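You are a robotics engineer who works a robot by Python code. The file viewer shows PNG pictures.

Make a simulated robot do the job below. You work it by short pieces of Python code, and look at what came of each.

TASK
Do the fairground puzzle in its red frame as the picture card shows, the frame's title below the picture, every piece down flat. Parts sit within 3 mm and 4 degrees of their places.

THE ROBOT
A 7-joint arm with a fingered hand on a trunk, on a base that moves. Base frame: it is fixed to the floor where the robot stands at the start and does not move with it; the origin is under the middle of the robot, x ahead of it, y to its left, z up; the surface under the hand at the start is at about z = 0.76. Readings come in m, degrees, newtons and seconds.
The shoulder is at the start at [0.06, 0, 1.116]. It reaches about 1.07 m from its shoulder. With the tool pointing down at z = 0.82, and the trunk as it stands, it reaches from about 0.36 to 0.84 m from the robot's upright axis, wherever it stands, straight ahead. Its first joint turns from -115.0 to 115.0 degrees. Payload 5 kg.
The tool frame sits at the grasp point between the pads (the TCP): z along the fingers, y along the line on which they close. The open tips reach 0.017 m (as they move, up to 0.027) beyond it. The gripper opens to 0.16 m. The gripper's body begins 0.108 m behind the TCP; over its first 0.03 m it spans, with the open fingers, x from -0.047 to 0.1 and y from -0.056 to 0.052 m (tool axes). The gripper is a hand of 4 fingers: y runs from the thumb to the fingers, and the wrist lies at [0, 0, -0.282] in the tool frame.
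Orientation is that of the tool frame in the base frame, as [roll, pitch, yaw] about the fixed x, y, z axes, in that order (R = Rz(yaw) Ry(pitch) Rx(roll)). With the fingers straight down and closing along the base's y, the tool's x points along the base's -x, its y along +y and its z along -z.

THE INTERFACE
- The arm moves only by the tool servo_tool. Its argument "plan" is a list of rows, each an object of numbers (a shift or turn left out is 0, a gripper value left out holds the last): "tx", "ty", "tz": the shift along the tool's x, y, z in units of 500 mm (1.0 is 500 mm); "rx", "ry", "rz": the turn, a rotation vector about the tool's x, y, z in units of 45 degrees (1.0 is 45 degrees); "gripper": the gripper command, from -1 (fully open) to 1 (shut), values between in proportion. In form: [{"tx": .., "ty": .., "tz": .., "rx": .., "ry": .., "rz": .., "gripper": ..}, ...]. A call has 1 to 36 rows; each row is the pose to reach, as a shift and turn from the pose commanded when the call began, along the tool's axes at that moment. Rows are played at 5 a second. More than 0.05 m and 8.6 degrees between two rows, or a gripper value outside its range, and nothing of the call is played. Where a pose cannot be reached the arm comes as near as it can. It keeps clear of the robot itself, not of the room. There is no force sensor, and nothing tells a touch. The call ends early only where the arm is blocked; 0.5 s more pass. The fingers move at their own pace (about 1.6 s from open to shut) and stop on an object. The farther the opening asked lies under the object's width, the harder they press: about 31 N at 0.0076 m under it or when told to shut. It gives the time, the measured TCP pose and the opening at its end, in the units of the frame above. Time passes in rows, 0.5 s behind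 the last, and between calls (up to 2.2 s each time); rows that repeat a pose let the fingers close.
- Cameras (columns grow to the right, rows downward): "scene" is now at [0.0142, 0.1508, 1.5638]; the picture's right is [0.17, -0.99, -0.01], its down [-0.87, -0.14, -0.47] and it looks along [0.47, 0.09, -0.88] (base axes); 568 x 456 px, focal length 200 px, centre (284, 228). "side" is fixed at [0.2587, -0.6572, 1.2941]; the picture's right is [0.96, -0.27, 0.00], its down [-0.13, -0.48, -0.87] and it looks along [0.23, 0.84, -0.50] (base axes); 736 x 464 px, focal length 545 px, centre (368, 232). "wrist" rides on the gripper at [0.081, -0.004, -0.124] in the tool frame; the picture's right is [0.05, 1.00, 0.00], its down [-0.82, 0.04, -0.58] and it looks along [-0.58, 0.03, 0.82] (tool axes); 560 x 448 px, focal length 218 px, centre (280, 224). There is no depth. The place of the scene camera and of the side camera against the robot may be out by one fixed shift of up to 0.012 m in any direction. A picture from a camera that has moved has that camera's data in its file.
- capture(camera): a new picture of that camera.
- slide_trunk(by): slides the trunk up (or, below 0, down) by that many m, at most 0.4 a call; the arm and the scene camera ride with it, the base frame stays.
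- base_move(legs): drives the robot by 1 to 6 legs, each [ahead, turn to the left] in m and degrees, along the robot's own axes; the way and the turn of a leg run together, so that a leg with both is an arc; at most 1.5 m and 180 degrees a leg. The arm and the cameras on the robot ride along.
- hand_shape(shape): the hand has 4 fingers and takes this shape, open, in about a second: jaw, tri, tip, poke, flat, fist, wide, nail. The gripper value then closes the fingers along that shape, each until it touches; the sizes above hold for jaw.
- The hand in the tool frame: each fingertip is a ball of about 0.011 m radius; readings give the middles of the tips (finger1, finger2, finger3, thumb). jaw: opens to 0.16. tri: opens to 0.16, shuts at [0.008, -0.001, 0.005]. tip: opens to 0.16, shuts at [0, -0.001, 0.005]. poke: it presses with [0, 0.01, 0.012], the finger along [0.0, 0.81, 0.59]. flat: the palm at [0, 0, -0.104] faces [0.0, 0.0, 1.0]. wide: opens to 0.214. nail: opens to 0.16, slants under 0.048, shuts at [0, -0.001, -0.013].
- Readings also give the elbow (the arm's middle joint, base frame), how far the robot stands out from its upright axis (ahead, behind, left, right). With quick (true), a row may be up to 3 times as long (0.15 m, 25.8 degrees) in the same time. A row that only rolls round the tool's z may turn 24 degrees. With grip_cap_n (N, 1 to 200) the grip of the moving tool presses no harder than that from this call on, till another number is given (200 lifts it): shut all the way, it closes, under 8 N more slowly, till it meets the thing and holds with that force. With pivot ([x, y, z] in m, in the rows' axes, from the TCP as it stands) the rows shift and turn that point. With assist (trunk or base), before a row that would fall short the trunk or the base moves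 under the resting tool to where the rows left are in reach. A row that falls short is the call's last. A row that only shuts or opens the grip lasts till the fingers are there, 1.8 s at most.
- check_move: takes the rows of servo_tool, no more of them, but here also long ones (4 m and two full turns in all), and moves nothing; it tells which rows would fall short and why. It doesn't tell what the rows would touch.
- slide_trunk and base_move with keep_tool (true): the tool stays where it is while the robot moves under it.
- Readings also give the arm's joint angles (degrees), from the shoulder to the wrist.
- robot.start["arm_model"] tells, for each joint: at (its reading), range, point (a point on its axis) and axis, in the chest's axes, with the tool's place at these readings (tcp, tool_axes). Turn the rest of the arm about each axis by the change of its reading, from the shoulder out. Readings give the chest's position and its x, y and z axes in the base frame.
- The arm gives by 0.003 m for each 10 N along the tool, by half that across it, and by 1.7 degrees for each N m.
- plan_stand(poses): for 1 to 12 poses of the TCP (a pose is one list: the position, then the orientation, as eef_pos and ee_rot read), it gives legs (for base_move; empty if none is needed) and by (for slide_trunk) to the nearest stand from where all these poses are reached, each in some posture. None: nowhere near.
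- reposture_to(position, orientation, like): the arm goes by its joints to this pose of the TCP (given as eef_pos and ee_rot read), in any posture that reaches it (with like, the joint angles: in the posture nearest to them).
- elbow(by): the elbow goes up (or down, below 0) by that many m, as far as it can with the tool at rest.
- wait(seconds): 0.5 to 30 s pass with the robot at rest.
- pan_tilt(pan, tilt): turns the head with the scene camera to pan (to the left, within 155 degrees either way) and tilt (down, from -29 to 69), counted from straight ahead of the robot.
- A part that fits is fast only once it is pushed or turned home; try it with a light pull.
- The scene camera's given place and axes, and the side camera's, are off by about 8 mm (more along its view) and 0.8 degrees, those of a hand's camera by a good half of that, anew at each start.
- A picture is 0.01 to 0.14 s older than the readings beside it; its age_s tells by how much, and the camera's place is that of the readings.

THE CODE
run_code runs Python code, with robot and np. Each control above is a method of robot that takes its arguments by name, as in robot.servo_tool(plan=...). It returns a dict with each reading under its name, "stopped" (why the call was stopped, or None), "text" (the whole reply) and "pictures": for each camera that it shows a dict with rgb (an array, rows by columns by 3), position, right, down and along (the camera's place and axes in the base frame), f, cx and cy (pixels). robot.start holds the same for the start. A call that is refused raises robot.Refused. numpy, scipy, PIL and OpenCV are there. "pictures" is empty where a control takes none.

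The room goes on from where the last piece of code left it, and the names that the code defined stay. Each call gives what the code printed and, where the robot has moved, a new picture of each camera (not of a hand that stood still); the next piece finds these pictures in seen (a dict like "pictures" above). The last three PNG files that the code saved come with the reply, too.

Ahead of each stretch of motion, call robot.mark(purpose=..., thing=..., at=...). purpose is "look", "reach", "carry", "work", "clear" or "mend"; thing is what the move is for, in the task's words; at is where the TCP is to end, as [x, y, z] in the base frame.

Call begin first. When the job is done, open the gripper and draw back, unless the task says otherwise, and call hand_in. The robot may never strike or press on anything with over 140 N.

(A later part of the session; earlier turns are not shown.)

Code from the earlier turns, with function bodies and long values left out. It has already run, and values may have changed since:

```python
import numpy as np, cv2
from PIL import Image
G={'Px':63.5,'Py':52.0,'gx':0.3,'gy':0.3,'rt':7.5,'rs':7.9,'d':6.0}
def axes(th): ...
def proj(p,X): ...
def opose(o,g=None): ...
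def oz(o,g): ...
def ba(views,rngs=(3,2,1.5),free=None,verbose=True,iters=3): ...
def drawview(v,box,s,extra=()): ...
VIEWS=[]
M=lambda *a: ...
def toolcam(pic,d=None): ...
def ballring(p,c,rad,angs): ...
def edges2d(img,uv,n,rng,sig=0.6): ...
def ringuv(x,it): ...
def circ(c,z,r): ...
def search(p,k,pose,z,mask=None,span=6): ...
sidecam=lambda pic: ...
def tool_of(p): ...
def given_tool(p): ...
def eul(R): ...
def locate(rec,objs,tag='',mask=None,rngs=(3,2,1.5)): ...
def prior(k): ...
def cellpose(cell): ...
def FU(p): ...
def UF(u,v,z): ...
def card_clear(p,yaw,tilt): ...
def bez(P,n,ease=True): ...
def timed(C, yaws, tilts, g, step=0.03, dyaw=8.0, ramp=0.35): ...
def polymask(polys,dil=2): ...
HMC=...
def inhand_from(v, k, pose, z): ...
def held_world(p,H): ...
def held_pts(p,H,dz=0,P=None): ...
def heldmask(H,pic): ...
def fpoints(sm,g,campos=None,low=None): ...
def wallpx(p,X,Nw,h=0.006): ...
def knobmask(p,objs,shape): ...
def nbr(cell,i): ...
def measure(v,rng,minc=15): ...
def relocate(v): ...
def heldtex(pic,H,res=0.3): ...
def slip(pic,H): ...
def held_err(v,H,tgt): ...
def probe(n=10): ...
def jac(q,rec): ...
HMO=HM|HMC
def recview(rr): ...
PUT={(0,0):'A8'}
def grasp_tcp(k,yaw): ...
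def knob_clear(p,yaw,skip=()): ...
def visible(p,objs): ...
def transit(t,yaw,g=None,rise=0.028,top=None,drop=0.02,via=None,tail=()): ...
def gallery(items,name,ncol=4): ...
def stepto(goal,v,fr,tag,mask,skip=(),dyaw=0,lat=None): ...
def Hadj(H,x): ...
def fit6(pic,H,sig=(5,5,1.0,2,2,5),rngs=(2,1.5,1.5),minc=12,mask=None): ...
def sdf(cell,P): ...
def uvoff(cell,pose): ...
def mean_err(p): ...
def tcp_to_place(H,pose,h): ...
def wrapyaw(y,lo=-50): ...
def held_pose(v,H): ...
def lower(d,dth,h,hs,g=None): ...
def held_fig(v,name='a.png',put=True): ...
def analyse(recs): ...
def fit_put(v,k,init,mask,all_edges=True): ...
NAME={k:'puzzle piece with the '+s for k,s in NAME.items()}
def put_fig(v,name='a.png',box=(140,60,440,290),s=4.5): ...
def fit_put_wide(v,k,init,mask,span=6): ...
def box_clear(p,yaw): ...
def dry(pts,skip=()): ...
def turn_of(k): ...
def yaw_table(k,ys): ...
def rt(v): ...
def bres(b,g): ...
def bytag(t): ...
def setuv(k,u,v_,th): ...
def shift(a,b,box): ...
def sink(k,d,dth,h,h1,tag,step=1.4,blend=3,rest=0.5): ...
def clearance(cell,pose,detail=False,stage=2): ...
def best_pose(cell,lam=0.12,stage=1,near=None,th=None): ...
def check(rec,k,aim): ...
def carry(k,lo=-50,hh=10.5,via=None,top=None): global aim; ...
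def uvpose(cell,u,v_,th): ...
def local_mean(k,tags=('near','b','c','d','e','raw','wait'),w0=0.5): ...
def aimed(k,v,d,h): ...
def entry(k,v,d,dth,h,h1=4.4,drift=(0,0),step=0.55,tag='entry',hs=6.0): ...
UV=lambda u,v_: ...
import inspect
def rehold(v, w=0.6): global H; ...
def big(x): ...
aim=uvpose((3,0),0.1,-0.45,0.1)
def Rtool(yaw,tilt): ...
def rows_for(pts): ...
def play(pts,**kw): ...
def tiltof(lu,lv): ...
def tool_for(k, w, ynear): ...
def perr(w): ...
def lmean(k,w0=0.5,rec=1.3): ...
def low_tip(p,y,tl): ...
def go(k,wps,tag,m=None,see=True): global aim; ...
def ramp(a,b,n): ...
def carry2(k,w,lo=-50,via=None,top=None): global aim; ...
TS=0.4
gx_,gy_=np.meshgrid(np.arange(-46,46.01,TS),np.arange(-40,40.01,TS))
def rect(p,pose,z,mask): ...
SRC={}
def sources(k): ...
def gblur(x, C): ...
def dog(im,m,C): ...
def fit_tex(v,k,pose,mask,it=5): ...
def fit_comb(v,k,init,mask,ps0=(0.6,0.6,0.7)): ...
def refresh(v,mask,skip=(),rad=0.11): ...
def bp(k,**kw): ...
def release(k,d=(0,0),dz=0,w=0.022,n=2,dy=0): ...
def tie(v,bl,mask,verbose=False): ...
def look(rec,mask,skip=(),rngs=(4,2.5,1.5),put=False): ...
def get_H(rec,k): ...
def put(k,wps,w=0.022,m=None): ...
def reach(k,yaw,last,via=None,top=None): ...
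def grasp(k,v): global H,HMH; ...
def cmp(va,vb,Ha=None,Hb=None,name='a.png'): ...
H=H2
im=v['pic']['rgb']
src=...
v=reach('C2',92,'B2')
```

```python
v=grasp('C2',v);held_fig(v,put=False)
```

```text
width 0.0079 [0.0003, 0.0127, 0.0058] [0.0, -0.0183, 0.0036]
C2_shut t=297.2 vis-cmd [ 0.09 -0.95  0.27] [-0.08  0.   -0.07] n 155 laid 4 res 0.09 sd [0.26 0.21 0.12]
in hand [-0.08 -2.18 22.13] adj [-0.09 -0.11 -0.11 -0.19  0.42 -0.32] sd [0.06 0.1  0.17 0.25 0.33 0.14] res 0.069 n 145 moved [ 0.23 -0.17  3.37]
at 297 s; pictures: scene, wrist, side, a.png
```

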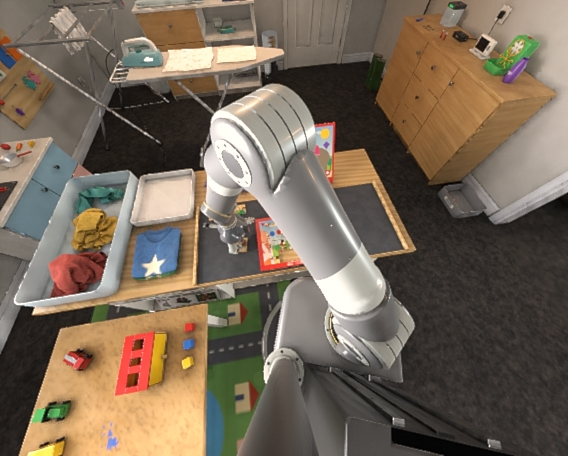

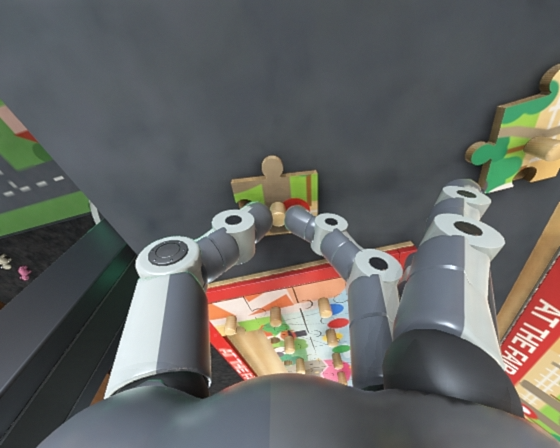

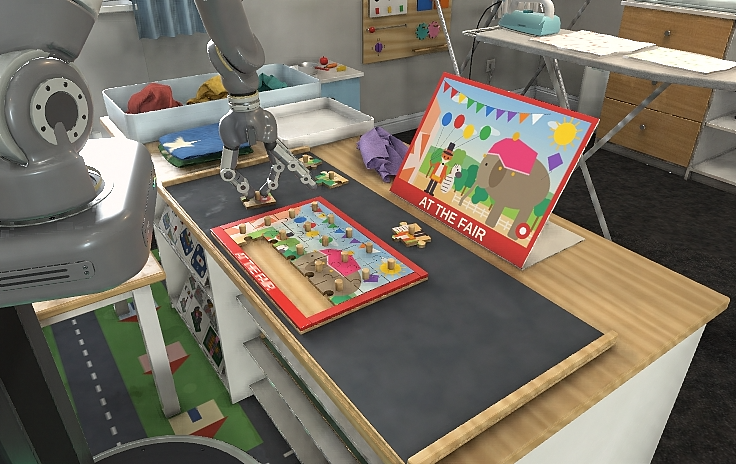

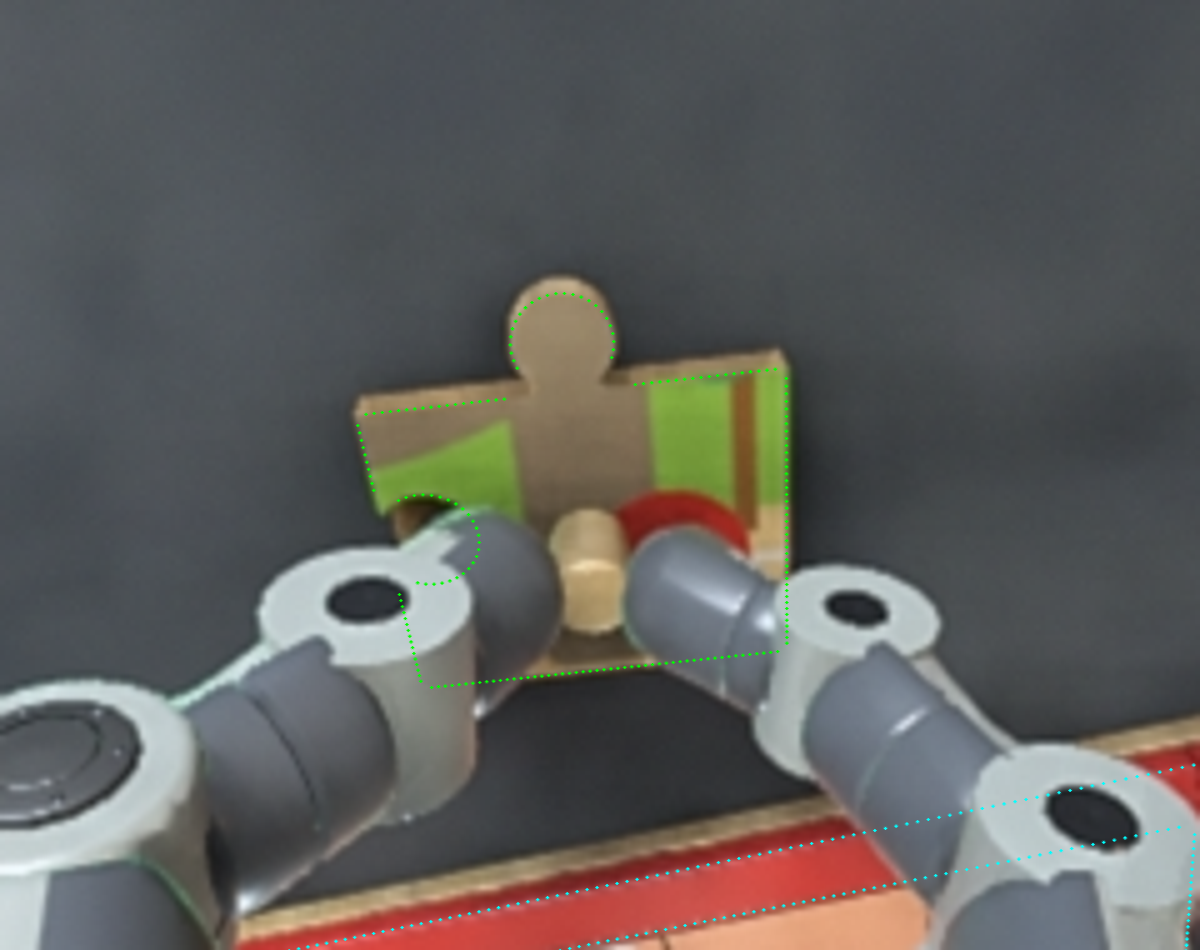

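```python
v=carry2('C2',(0.05,-0.27,-0.25,10.3));held_fig(v)
```

```text
yaw 10.8 clear at seat (np.float64(0.029787104644700267), 'B2')
21 rows; every row is in reach ; card 0.163 rails 0.023 knobs 0.0314 B2
C2_near t=301.7 vis-cmd [ 0.75 -0.82 -0.62] [ 0.12 -0.08  0.17] n 49 laid 7 res 0.12 sd [0.19 0.2  0.16]
slip [0.03 0.02 0.65] edge fit [-0.05  0.56 -0.35  3.06  1.34  0.27] res 0.09
to go (u,v) [-0.23 -0.49] turn -0.17 piece top over seat 10.42 lean u,v [-0.49 -0.01]
at [ 0.28  0.22 -0.08] gaps1 {'rim': 0.61, 'A7': 1.25, 'B2': 0.09} gaps2 {'rim': 0.61, 'A7': 1.25, 'B2': 0.09}
this err [ 0.77 -0.78 -0.62  0.17] [-21.6, 22.9, -14.0, 145.5, 9.6, 14.4, 71.2]
   A7 (2, 3) [ 0.22  0.25 -0.7 ] tex [ 0.23  0.23 -0.69] was [ 0.25  0.21 -0.62] sd [0.07 0.07 0.13] 57 
   B1 (1, 4) [0.02 0.01 0.01] tex [0.02 0.01 0.01] was [-0.01  0.02  0.07] sd [0.08 0.08 0.14] 0 
   B2 (2, 4) [ 0.6  -0.44 -0.03] tex [ 0.61 -0.45  0.  ] was [ 0.48 -0.32 -0.4 ] sd [0.1  0.08 0.18] 0
at 302 s; pictures: scene, wrist, side, a.png
```

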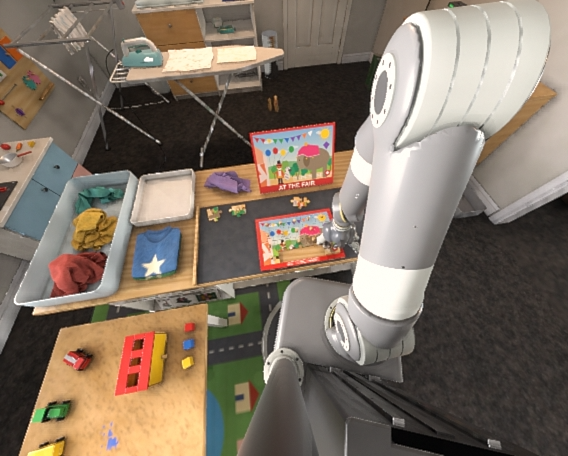

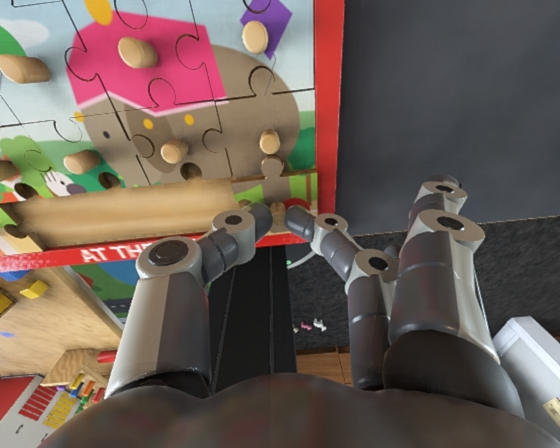

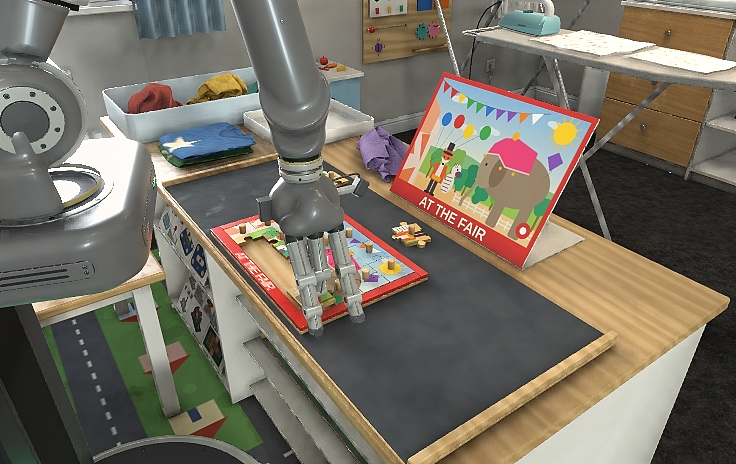

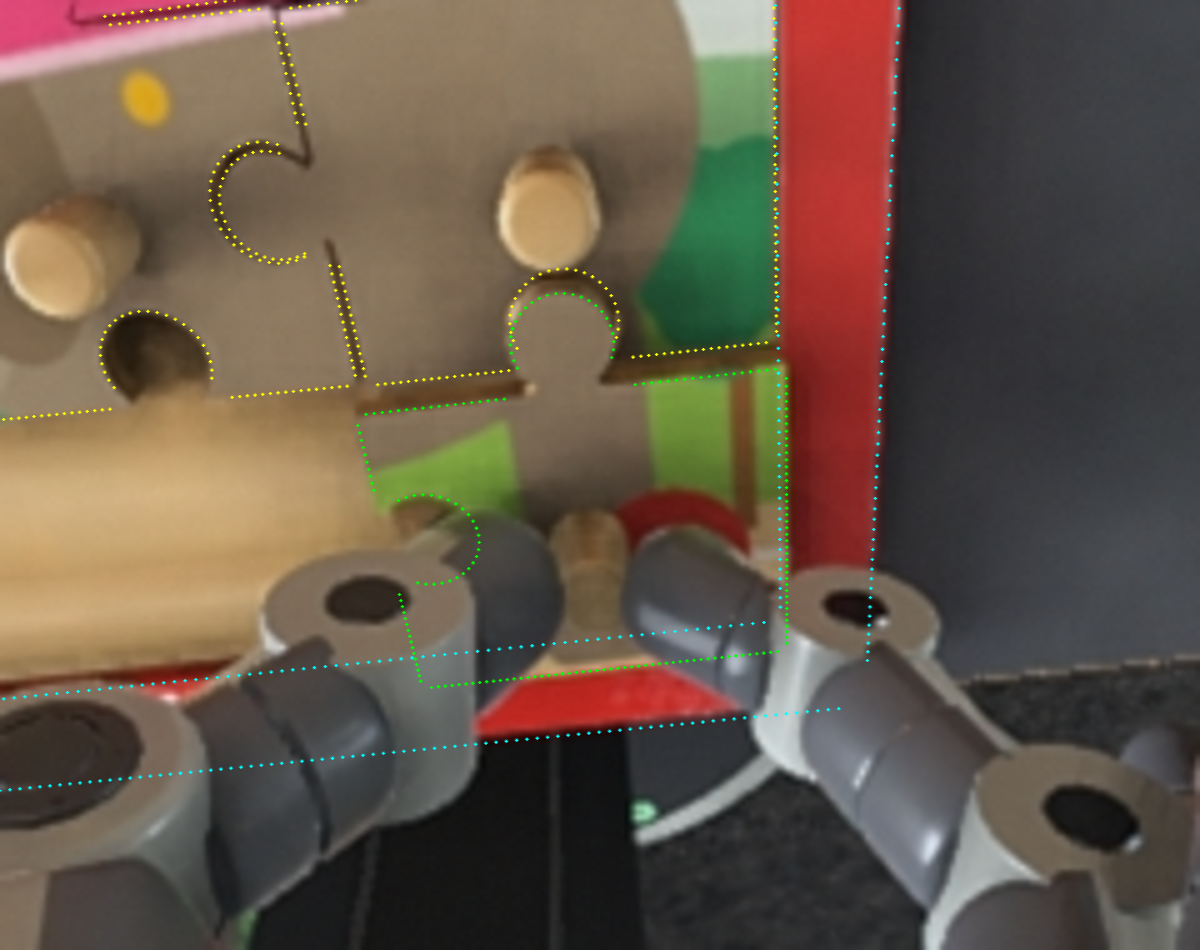

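```python
cmp(VIEWS[-2],VIEWS[-1])
def dif(va,vb,name='b.png'):
    a=va['pic']['rgb'].astype(float);b=vb['pic']['rgb'].astype(float);b*=a[180:200,260:300].mean((0,1))/b[180:200,260:300].mean((0,1))
    Image.fromarray(cv2.resize(np.clip(128+3*(b-a),0,255).astype(np.uint8)[150:255,220:345],None,fx=8,fy=8,interpolation=cv2.INTER_CUBIC)).save(name)
dif(VIEWS[-2],VIEWS[-1]);print(VIEWS[-2]['rec']['fingertips'],VIEWS[-1]['rec']['fingertips'])
```

```text
[[0.0295, 0.109, -0.0015], [0.0003, 0.0127, 0.0058], [-0.0303, 0.1106, -0.0032], [0.0, -0.0183, 0.0036]] [[0.0299, 0.1035, 0.0021], [0.0003, 0.0127, 0.0058], [-0.0292, 0.0977, 0.0046], [0.0, -0.0183, 0.0036]]
at 302 s; pictures: a.png, b.png
```

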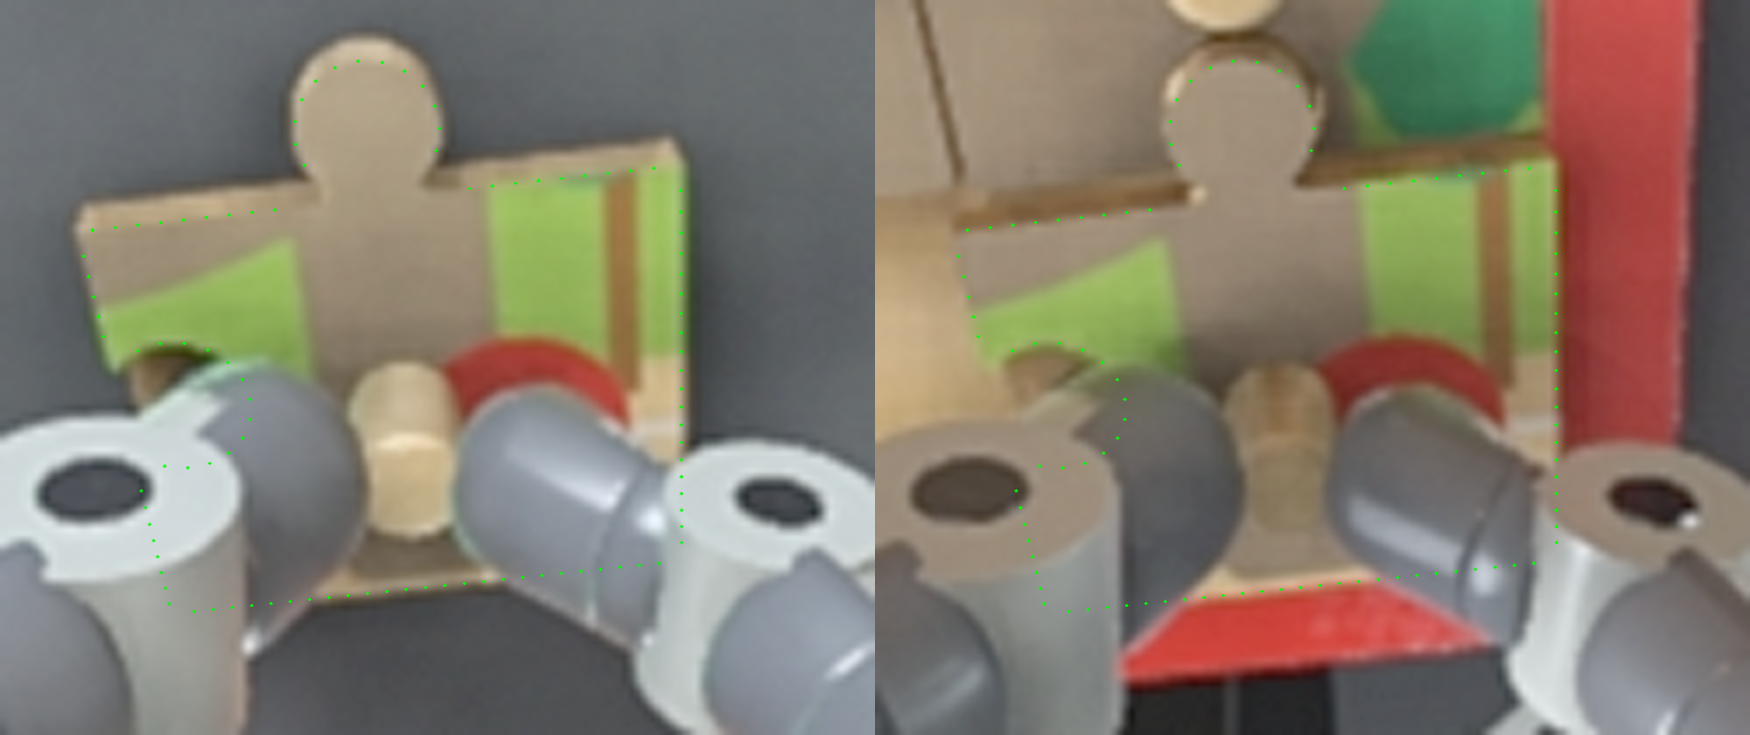

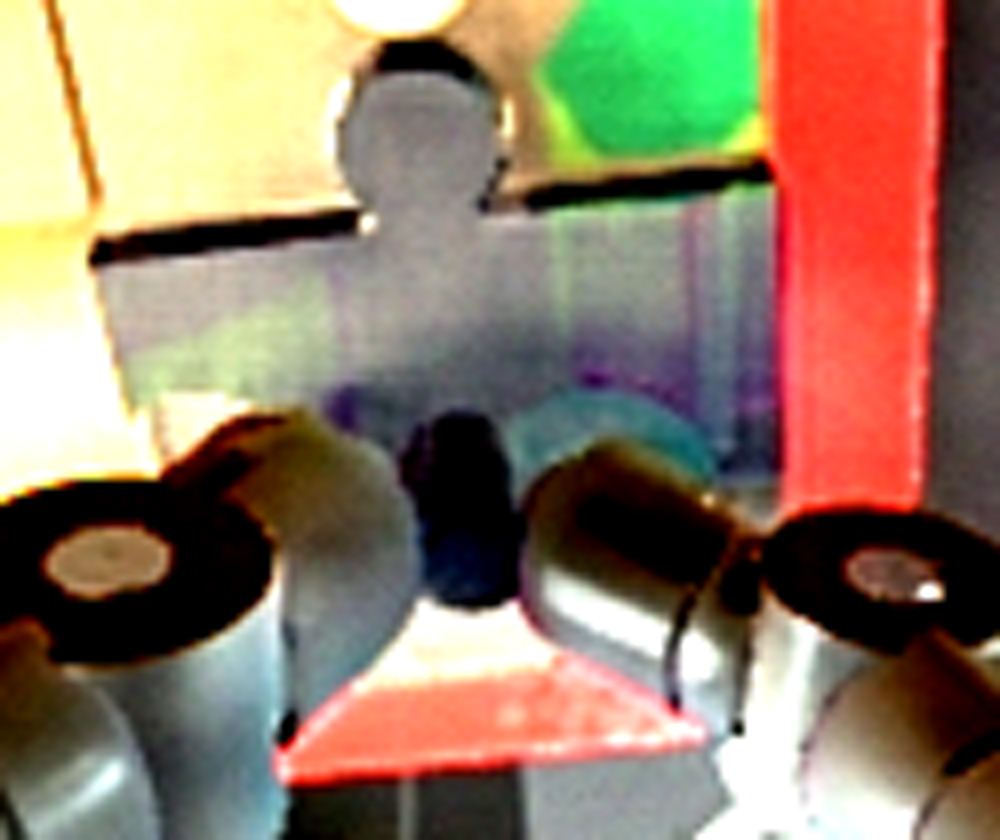

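```python
def fit_tex6(pic,H0,sig=(3,3,0.5,1.0,1.0,3),it=8,mask=None):
    k=H0['k'];S=sources(k);x=np.zeros(6);p=dict(pic);p['position']=np.zeros(3);p['right'],p['down'],p['along']=np.eye(3)
    t=np.linspace(0,6.3,20);K=np.c_[7*np.cos(t),7*np.sin(t)];km=np.zeros((448,560),np.uint8)
    cv2.fillConvexPoly(km,cv2.convexHull(np.vstack([proj(p,held_pts(p,H0,dz,K)) for dz in(0,16)]).astype(np.int32)),1)
    mk=(HMC if mask is None else mask)|cv2.dilate(km,np.ones((3,3),np.uint8)).astype(bool);P0=np.diag(1/np.array(sig,float)**2)
    for i in range(it):
        H2=Hadj(H0,x);q=dict(pic);q['position']=-H2['R'].T@H2['t'];q['right'],q['down'],q['along']=H2['R'];C=q['position']*1000
        im,ok,sv,Cq=rect(q,(0,0,90),0,mk);info=np.zeros((6,6));g=np.zeros(6);rs=[]
        for s in S:
            m=ok&s['ok']
            if m.sum()<600: continue
            A=dog(s['im'],m,0.45*Cq+0.05*np.eye(2));B=dog(im,m,0.45*s['C']+0.05*np.eye(2));e=cv2.erode(m.astype(np.uint8),np.ones((5,5),np.uint8)).astype(bool)
            if e.sum()<300: continue
            B=B*np.clip(np.sqrt((A[e]**2).sum()/(B[e]**2).sum()),0.6,1.6);dy,dx=np.gradient(0.5*(A+B),TS,axis=(0,1));X,Y=gx_[...,None],gy_[...,None]
            dz=(dx*(X-C[0])+dy*(Y-C[1]))/C[2]
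            J=np.stack([dx,dy,dz,np.radians(Y*dz),np.radians(-X*dz),np.radians(-Y*dx+X*dy)],-1)[e].reshape(-1,6);r=(A-B)[e].ravel();rs.append(np.sqrt(np.mean(r**2)))
            sc=max(0.012,1.5*rs[-1]);w=1/(1+(r/(1.5*sc))**2)/sc**2/45/len(S)
            info+=(J*w[:,None]).T@J;g+=(J*w[:,None]).T@r
        d=np.linalg.solve(info+P0,g-P0@x);x=x+np.clip(d,-0.8,0.8)
        if abs(d).max()<0.01:break
    return x,np.sqrt(np.diag(np.linalg.inv(info+P0))),np.mean(rs)
print(axes(90.).round(2))
vs,vn=VIEWS[-2],VIEWS[-1];o=opose(('mat','C2'))
H0=inhand_from(vs,'C2',o+[0.2,-0.2,3.2],G['zm']+0.6);x,sd,r=fit_tex6(vs['pic'],H0,sig=(3,3,0.35,0.7,0.7,3));Hs=Hadj(H0,x);print('shut',x.round(2),sd.round(2),r,held_world(toolcam(vs['pic']),Hs)[0]*1000)
x,sd,r=fit_tex6(vn['pic'],Hs,sig=(3,3,0.4,1.5,1.5,3));Hn=Hadj(Hs,x);print('near',x.round(2),sd.round(2),r,held_world(toolcam(vs['pic']),Hn)[0]*1000)
print('old',held_world(toolcam(vs['pic']),H)[0]*1000,uvoff((3,4),held_pose(vn,H)),'new',uvoff((3,4),held_pose(vn,Hn)));held_err(vn,Hn,aim)
cmp(vs,vn,Hs,Hn)
```

```text
[[ 1. -0.  0.]
 [ 0.  1.  0.]]
shut [ 0.03 -0.06 -0.04 -0.16  0.28 -0.05] [0.06 0.15 0.28 0.57 0.5  0.23] 0.012476522 [-0.04404834 -2.10175815 22.06653186]
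near [-0.01  0.06 -0.02 -0.28  0.43  0.45] [0.07 0.18 0.34 0.94 0.73 0.31] 0.014745516 [ 0.01808692 -2.12128166 22.08733717]
old [-0.0807939  -2.1787587  22.13363857] [ 0.28  0.22 -0.08] new [0.35 0.31 0.46]
to go (u,v) [-0.3  -0.58] turn -0.71 piece top over seat 10.47 lean u,v [-0.78 -0.25]
at 302 s; pictures: a.png
```

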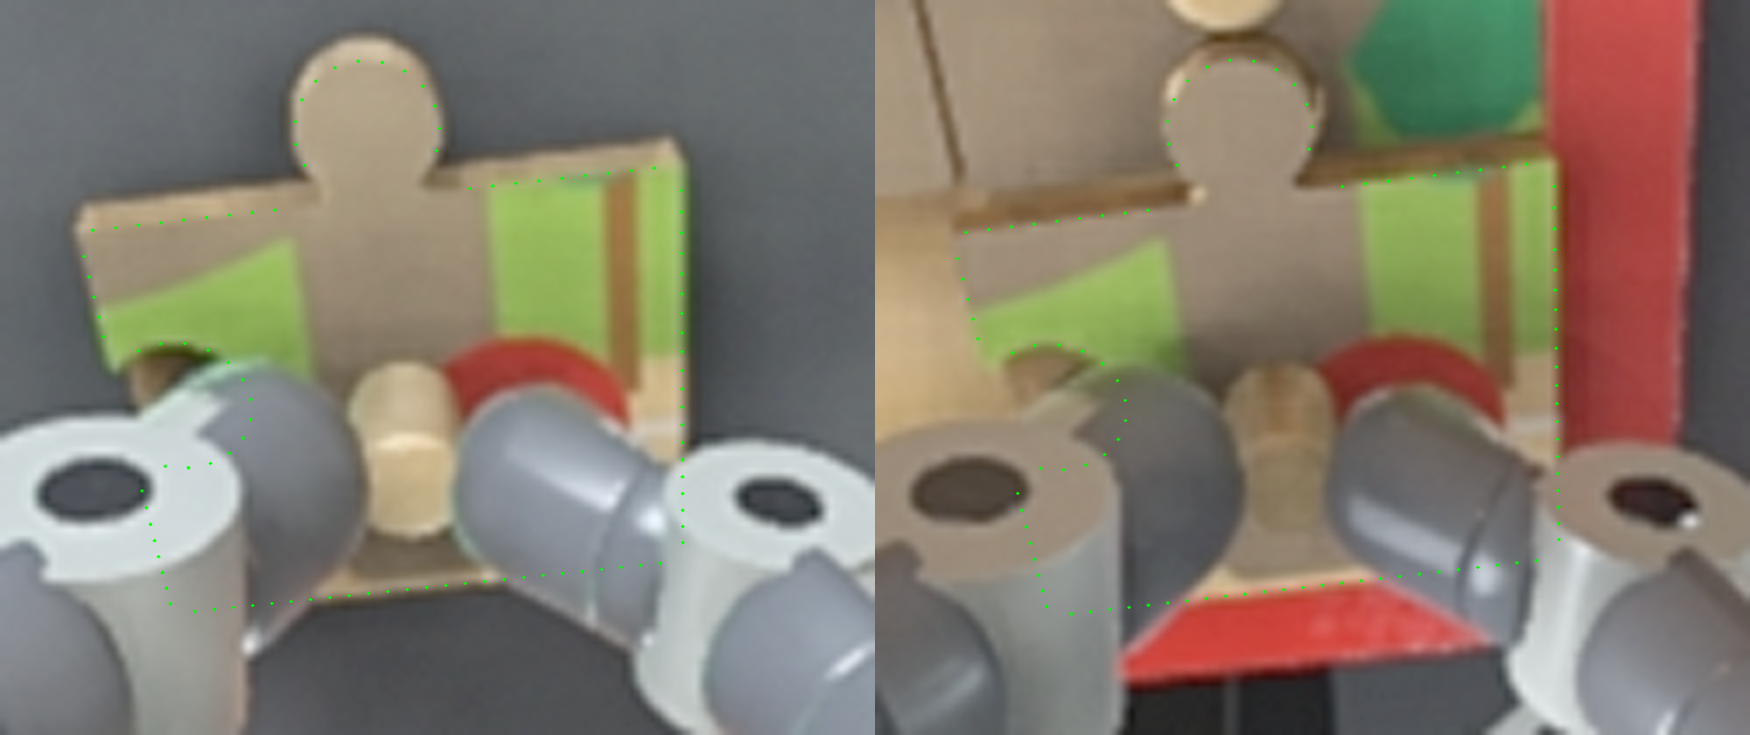

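```python
H=Hn;H['pic']=vn['pic'];w=bp('C2',lam=0.03,stage=2)
v=go('C2',[(*w,9.3),(*w,8.3),(*w,7.7)],'b')
```

```text
aim stage 2 [ 0.21 -0.35 -0.18] {'rim': 0.62, 'A7': 1.53, 'B2': 0.55}
mean err [ 0.62 -0.76 -0.66  0.11]
C2_b t=302.8 vis-cmd [ 0.29 -0.35 -1.79] [ 0.16 -0.12  0.27] n 49 laid 7 res 0.13 sd [0.19 0.2  0.15]
slip [-0.01  0.01  0.03] edge fit [-0.12  0.49 -0.38  3.38  0.63 -0.07] res 0.11
to go (u,v) [0.54 0.11] turn -0.16 piece top over seat 6.57 lean u,v [-0.8 -0.2]
at [-0.33 -0.46 -0.02] gaps1 {'rim': 0.6, 'A7': 1.27, 'B2': 0.82} gaps2 {'rim': 0.6, 'A7': 1.27, 'B2': -0.07}
this err [ 0.33 -0.29 -1.78  0.27] width 0.0078
   A7 (2, 3) [ 0.21  0.23 -0.69] tex [ 0.23  0.23 -0.68] was [ 0.22  0.25 -0.7 ] sd [0.07 0.07 0.13] 46 
   B1 (1, 4) [ 0.03  0.01 -0.01] tex [ 0.03  0.01 -0.01] was [0.02 0.01 0.01] sd [0.08 0.08 0.14] 0 
   B2 (2, 4) [ 0.63 -0.47 -0.04] tex [ 0.63 -0.47 -0.04] was [ 0.6  -0.44 -0.03] sd [0.1  0.08 0.18] 0
at 303 s; pictures: scene, wrist, side
```

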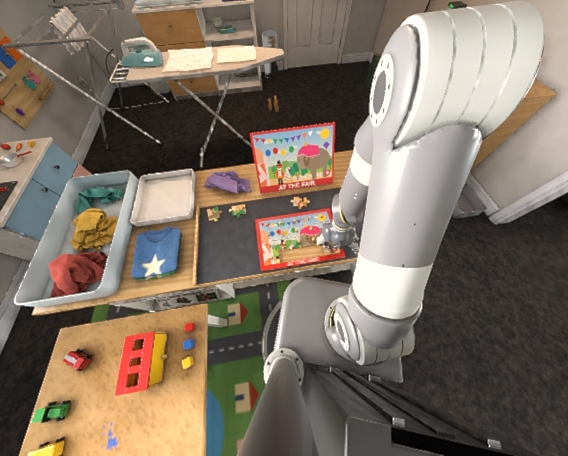

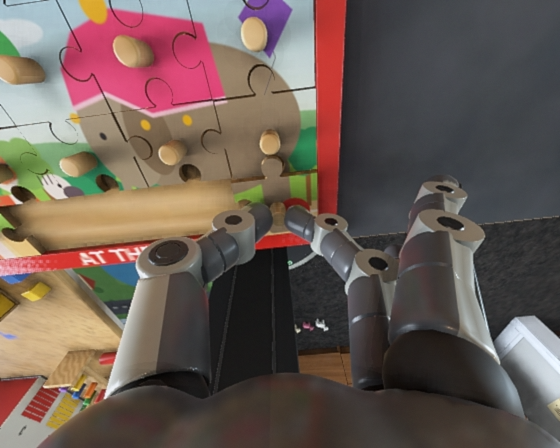

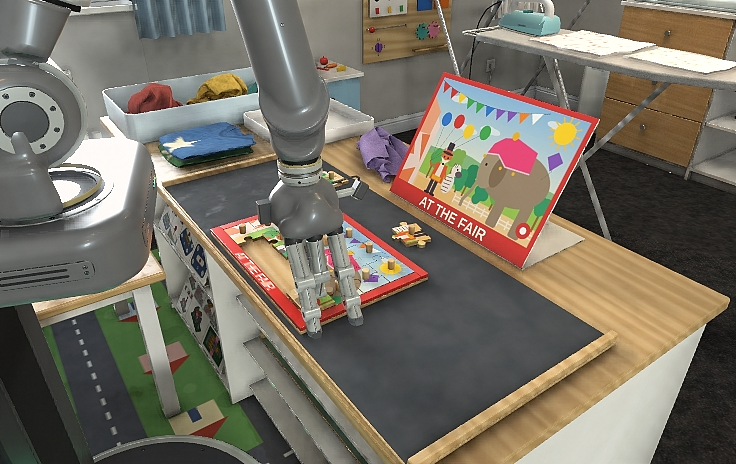

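```python
v=go('C2',[(0.15,-0.35,-0.15,6.7),(0.2,-0.35,-0.15,6.1),(0.35,-0.38,-0.15,5.5),(0.45,-0.4,-0.15,4.9),(0.45,-0.4,-0.15,4.3),(0.45,-0.4,-0.15,3.7),(0.4,-0.35,-0.15,3.2)],'entry');held_fig(v)
```

```text
mean err [ 0.48 -0.53 -1.2   0.18]
C2_entry t=304.4 vis-cmd [-0.35 -0.34 -0.9 ] [ 0.19 -0.12  0.31] n 48 laid 7 res 0.14 sd [0.19 0.2  0.15]
slip [-0.02  0.01  0.05] edge fit [ 0.01  0.47 -0.43  3.28  0.03  0.26] res 0.14
to go (u,v) [0.51 0.66] turn -0.13 piece top over seat 3.51 lean u,v [-0.83 -0.19]
at [-0.11 -1.01 -0.02] gaps1 {'rim': 0.06, 'A7': 1.84, 'B2': 1.33} gaps2 {'rim': 0.06, 'A7': 1.84, 'B2': -0.03}
this err [-0.31 -0.27 -0.89  0.31] width 0.0078
   A7 (2, 3) [ 0.24  0.25 -0.7 ] tex [ 0.25  0.23 -0.7 ] was [ 0.21  0.23 -0.69] sd [0.06 0.06 0.13] 67 
   B1 (1, 4) [0.05 0.02 0.  ] tex [0.05 0.02 0.01] was [ 0.03  0.01 -0.01] sd [0.08 0.08 0.14] 0 
   B2 (2, 4) [ 0.48 -0.53 -0.17] tex [ 0.48 -0.53 -0.17] was [ 0.63 -0.47 -0.04] sd [0.09 0.08 0.17] 0
at 304 s; pictures: scene, wrist, side, a.png
```

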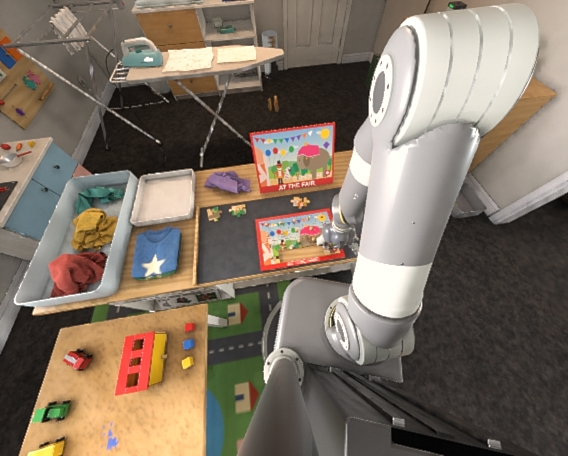

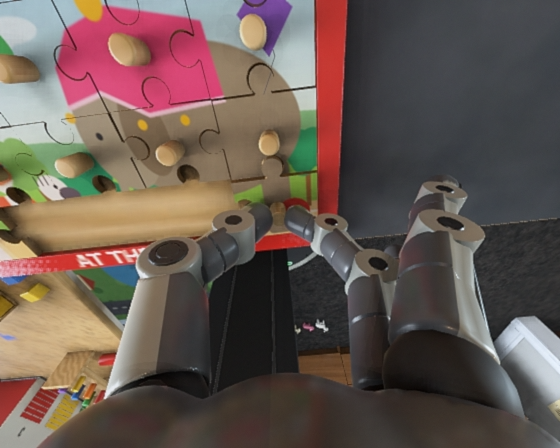

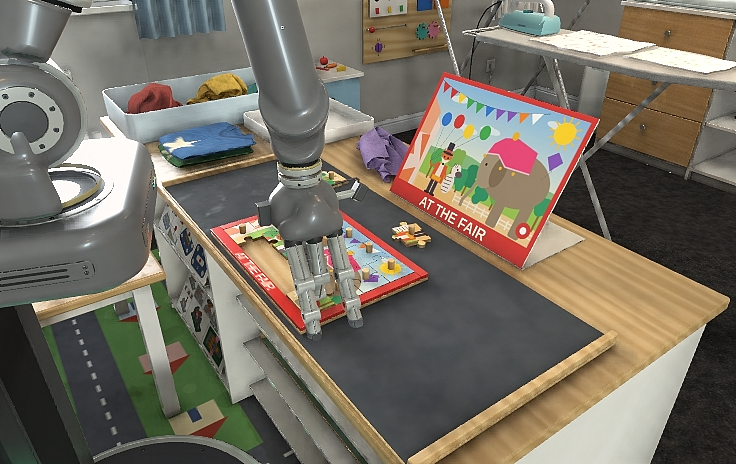

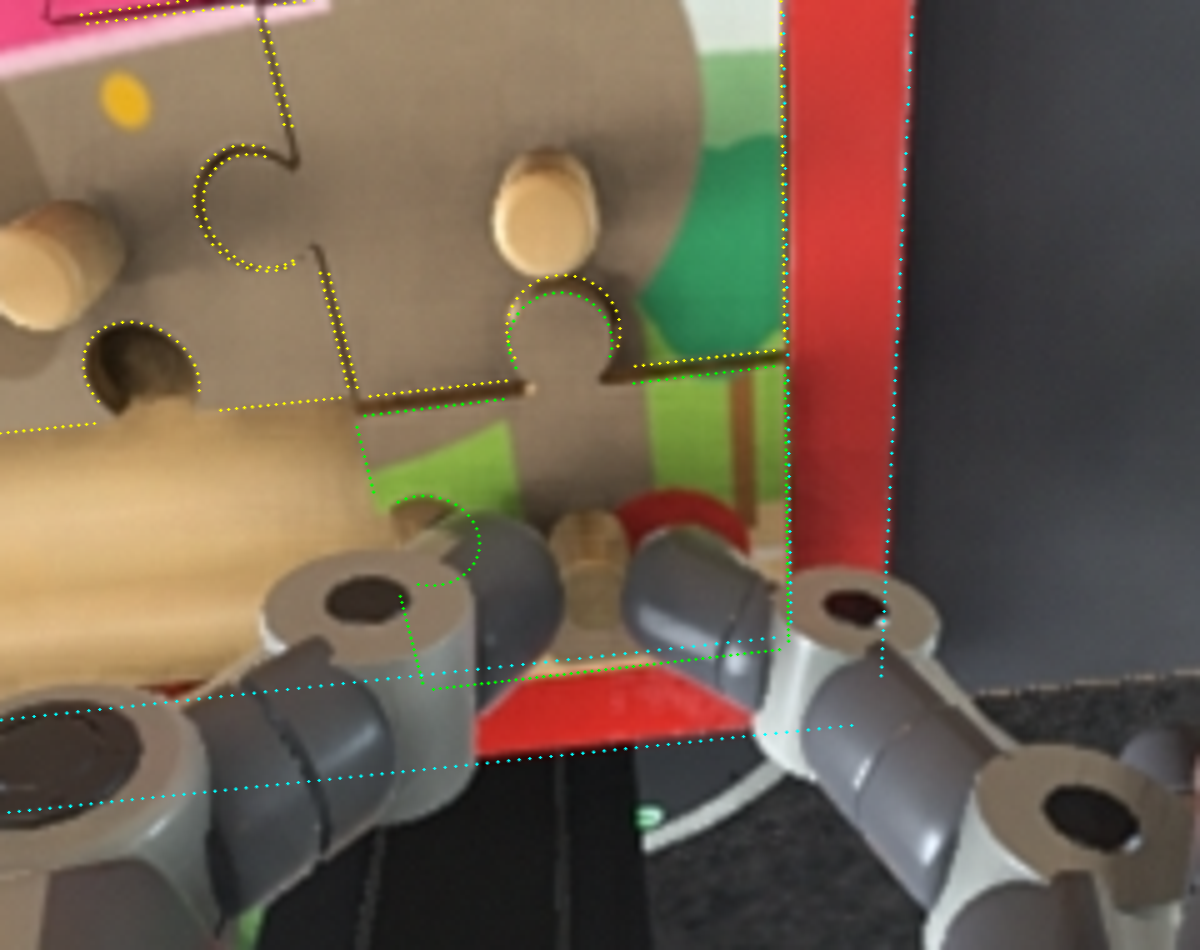

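```python
v=put('C2',[(-0.05,-0.2,-0.1,2.6),(-0.1,0.0,-0.1,1.8)]);put_fig(v)
bp('A1',lam=0.03);yaw_table('A1',[-70,-60,-52])
```

```text
C2_open t=306.2 vis-cmd [-0.57 -1.38 -0.91] [ 0.19 -0.13  0.31] n 45 laid 7 res 0.14 sd [0.18 0.19 0.15]
laid C2 [ 0.74 -0.84 -0.21] sd [0.08 0.09 0.17] 2 held said [ 0.56 -0.89 -0.04] h 2.0
   A7 (2, 3) [ 0.22  0.24 -0.71] tex [ 0.24  0.24 -0.69] was [ 0.24  0.25 -0.7 ] sd [0.07 0.07 0.13] 48 
   B1 (1, 4) [0.05 0.01 0.01] tex [0.05 0.01 0.01] was [0.05 0.02 0.  ] sd [0.08 0.08 0.14] 0 
   B2 (2, 4) [ 0.47 -0.54 -0.16] tex [ 0.47 -0.54 -0.16] was [ 0.48 -0.53 -0.17] sd [0.09 0.08 0.15] 0 
aim stage 2 [-0.16 -0.19 -0.64] {'rim': 0.53, 'C8': 1.84, 'A7': 0.46, 'B2': 1.43, 'C2': 0.37}
aim stage 1 [-0.17  0.05 -0.54] {'rim': 0.83, 'C8': 1.69, 'A7': 0.91, 'B2': 1.31, 'C2': 1.61}
A1 pick -70: knobs 99 rails 16 card 178 ['place 9: knobs 16 card 282']
A1 pick -60: knobs 97 rails 17 card 170 ['place 19: knobs 15 card 282']
A1 pick -52: knobs 89 rails 19 card 166 ['place 27: knobs 16 card 283']
at 306 s; pictures: scene, wrist, side, a.png
```

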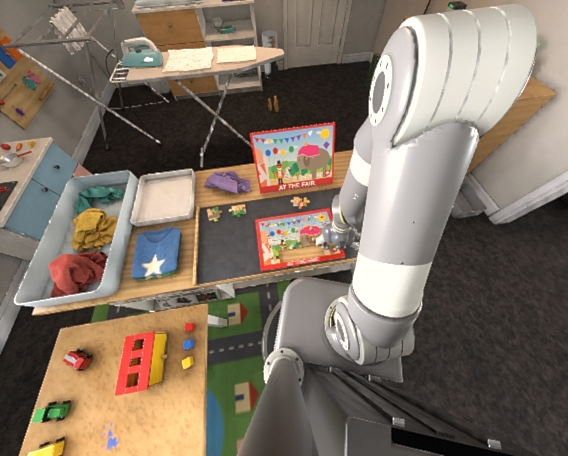

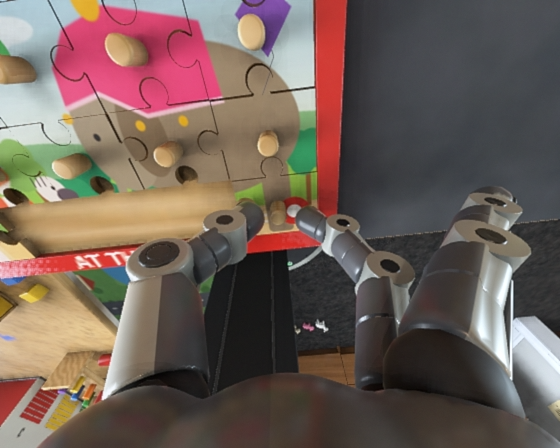

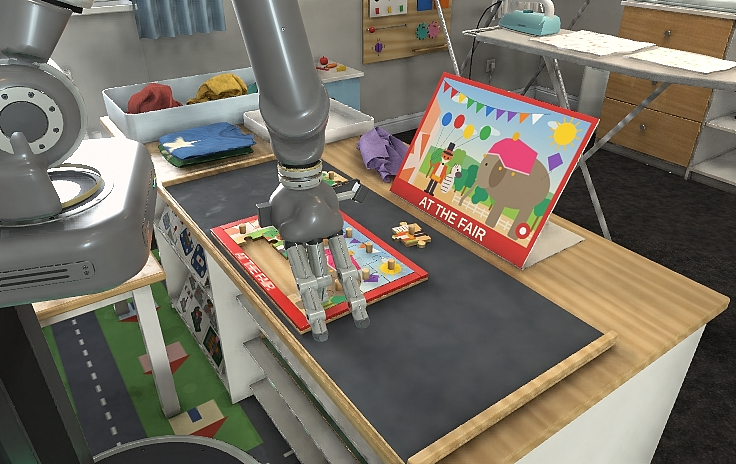

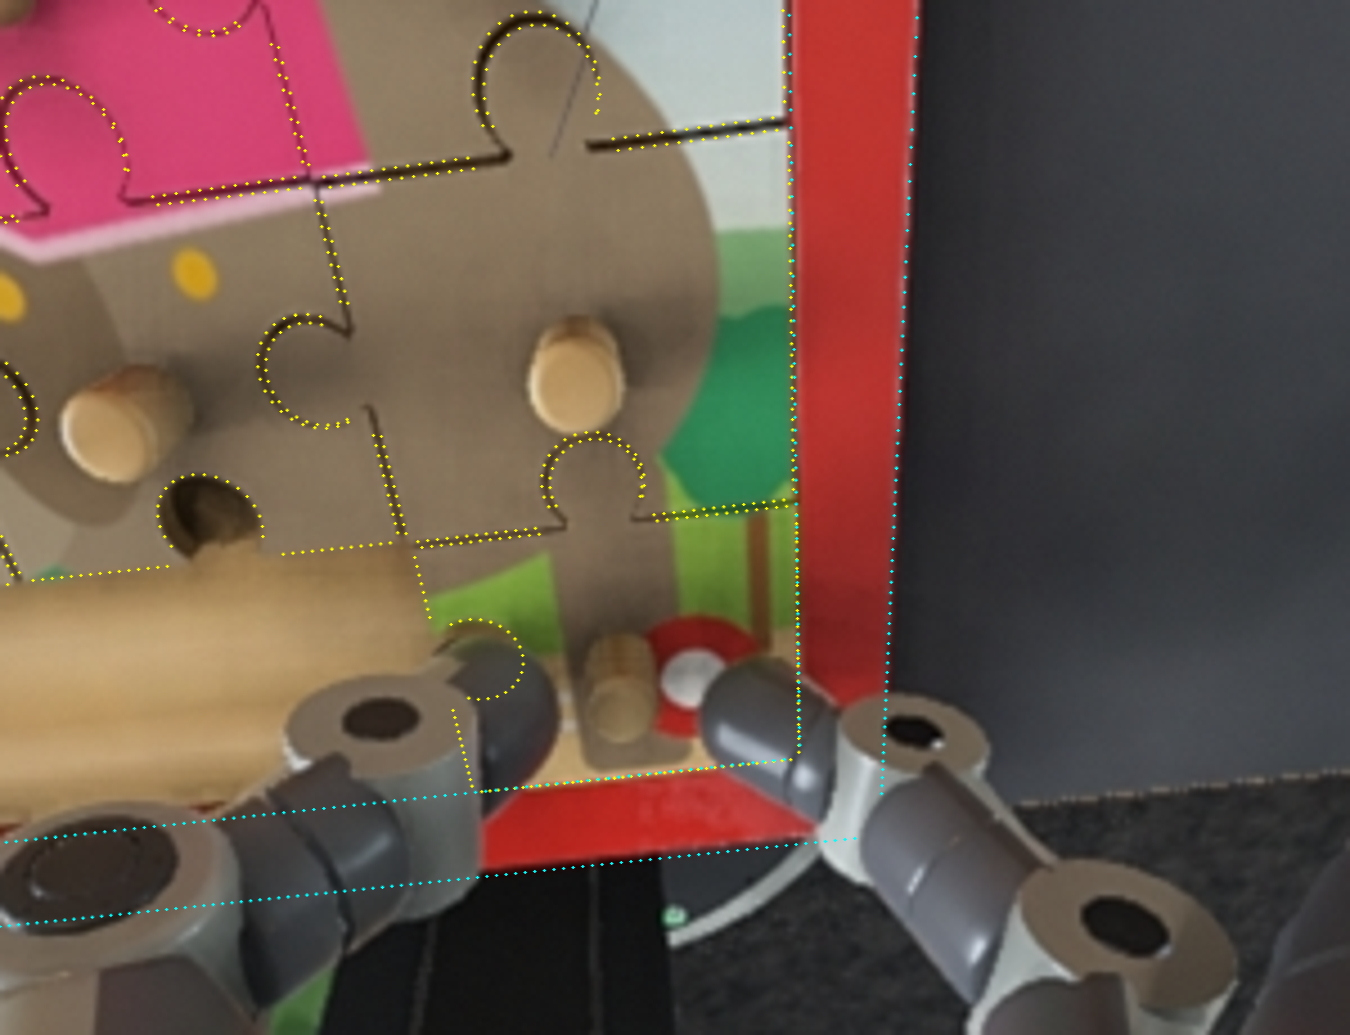

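```python
print(NAME['A1']);v=reach('A1',-58,'C2')
```

```text
puzzle piece with the elephant's foreleg
24 rows; every row is in reach ; card 0.171 rails 0.021 knobs 0.0301 B2
A1_hover t=312.0 vis-cmd [-1.02 -1.13  1.05] [0.05 0.17 0.18] n 235 laid 0 res 0.10 sd [0.23 0.23 0.16]
piece found [ 0.08 -0.11 -0.05] (np.float64(0.12539599290242448), 102)
at 312 s; pictures: scene, wrist, side
```

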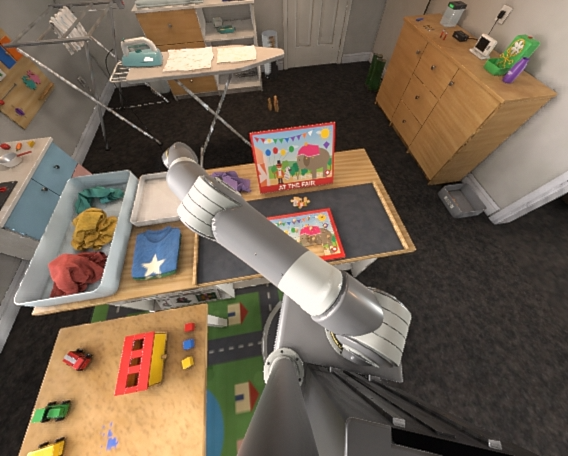

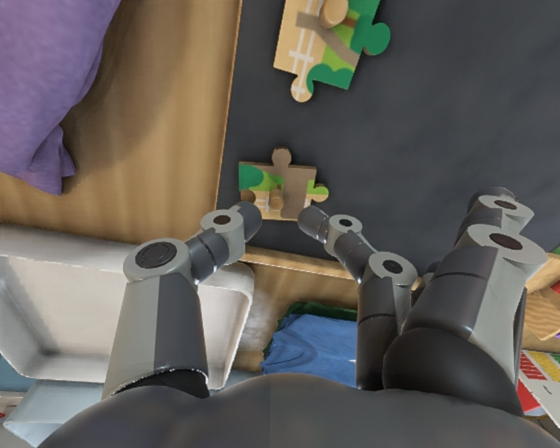

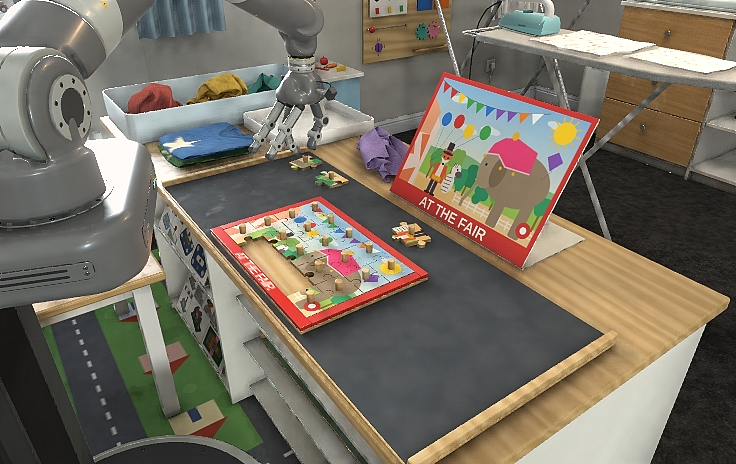

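```python
exec(inspect.getsource(grasp).replace("(0.2*v['err'][2]+0.8*-1.25)","(0.45*v['err'][2]-0.75)").replace("e=0.5*v['err']/1000+0.5*mean_err(p0)","e=0.55*v['err']/1000+0.45*mean_err(p0)"))
v=grasp('A1',v);held_fig(v,put=False)
x,sd,r=fit_tex6(v['pic'],H);print('tex check',x.round(2),sd.round(2))
```

```text
width 0.0081 [-0.0007, 0.0129, 0.0057] [0.0003, -0.0166, 0.0036]
A1_shut t=314.5 vis-cmd [-0.34 -0.4  -0.49] [0.12 0.18 0.19] n 109 laid 0 res 0.10 sd [0.21 0.21 0.23]
in hand [ 0.29 -1.89 20.74] adj [-0.01 -0.1  -0.01 -0.25  0.57 -0.16] sd [0.1  0.16 0.28 0.27 0.31 0.15] res 0.088 n 118 moved [ 0.42  0.24 -0.5 ]
tex check [-0.   -0.07 -0.14 -0.15  0.27 -0.34] [0.12 0.24 0.42 0.82 0.66 0.36]
at 314 s; pictures: scene, wrist, side, a.png
```

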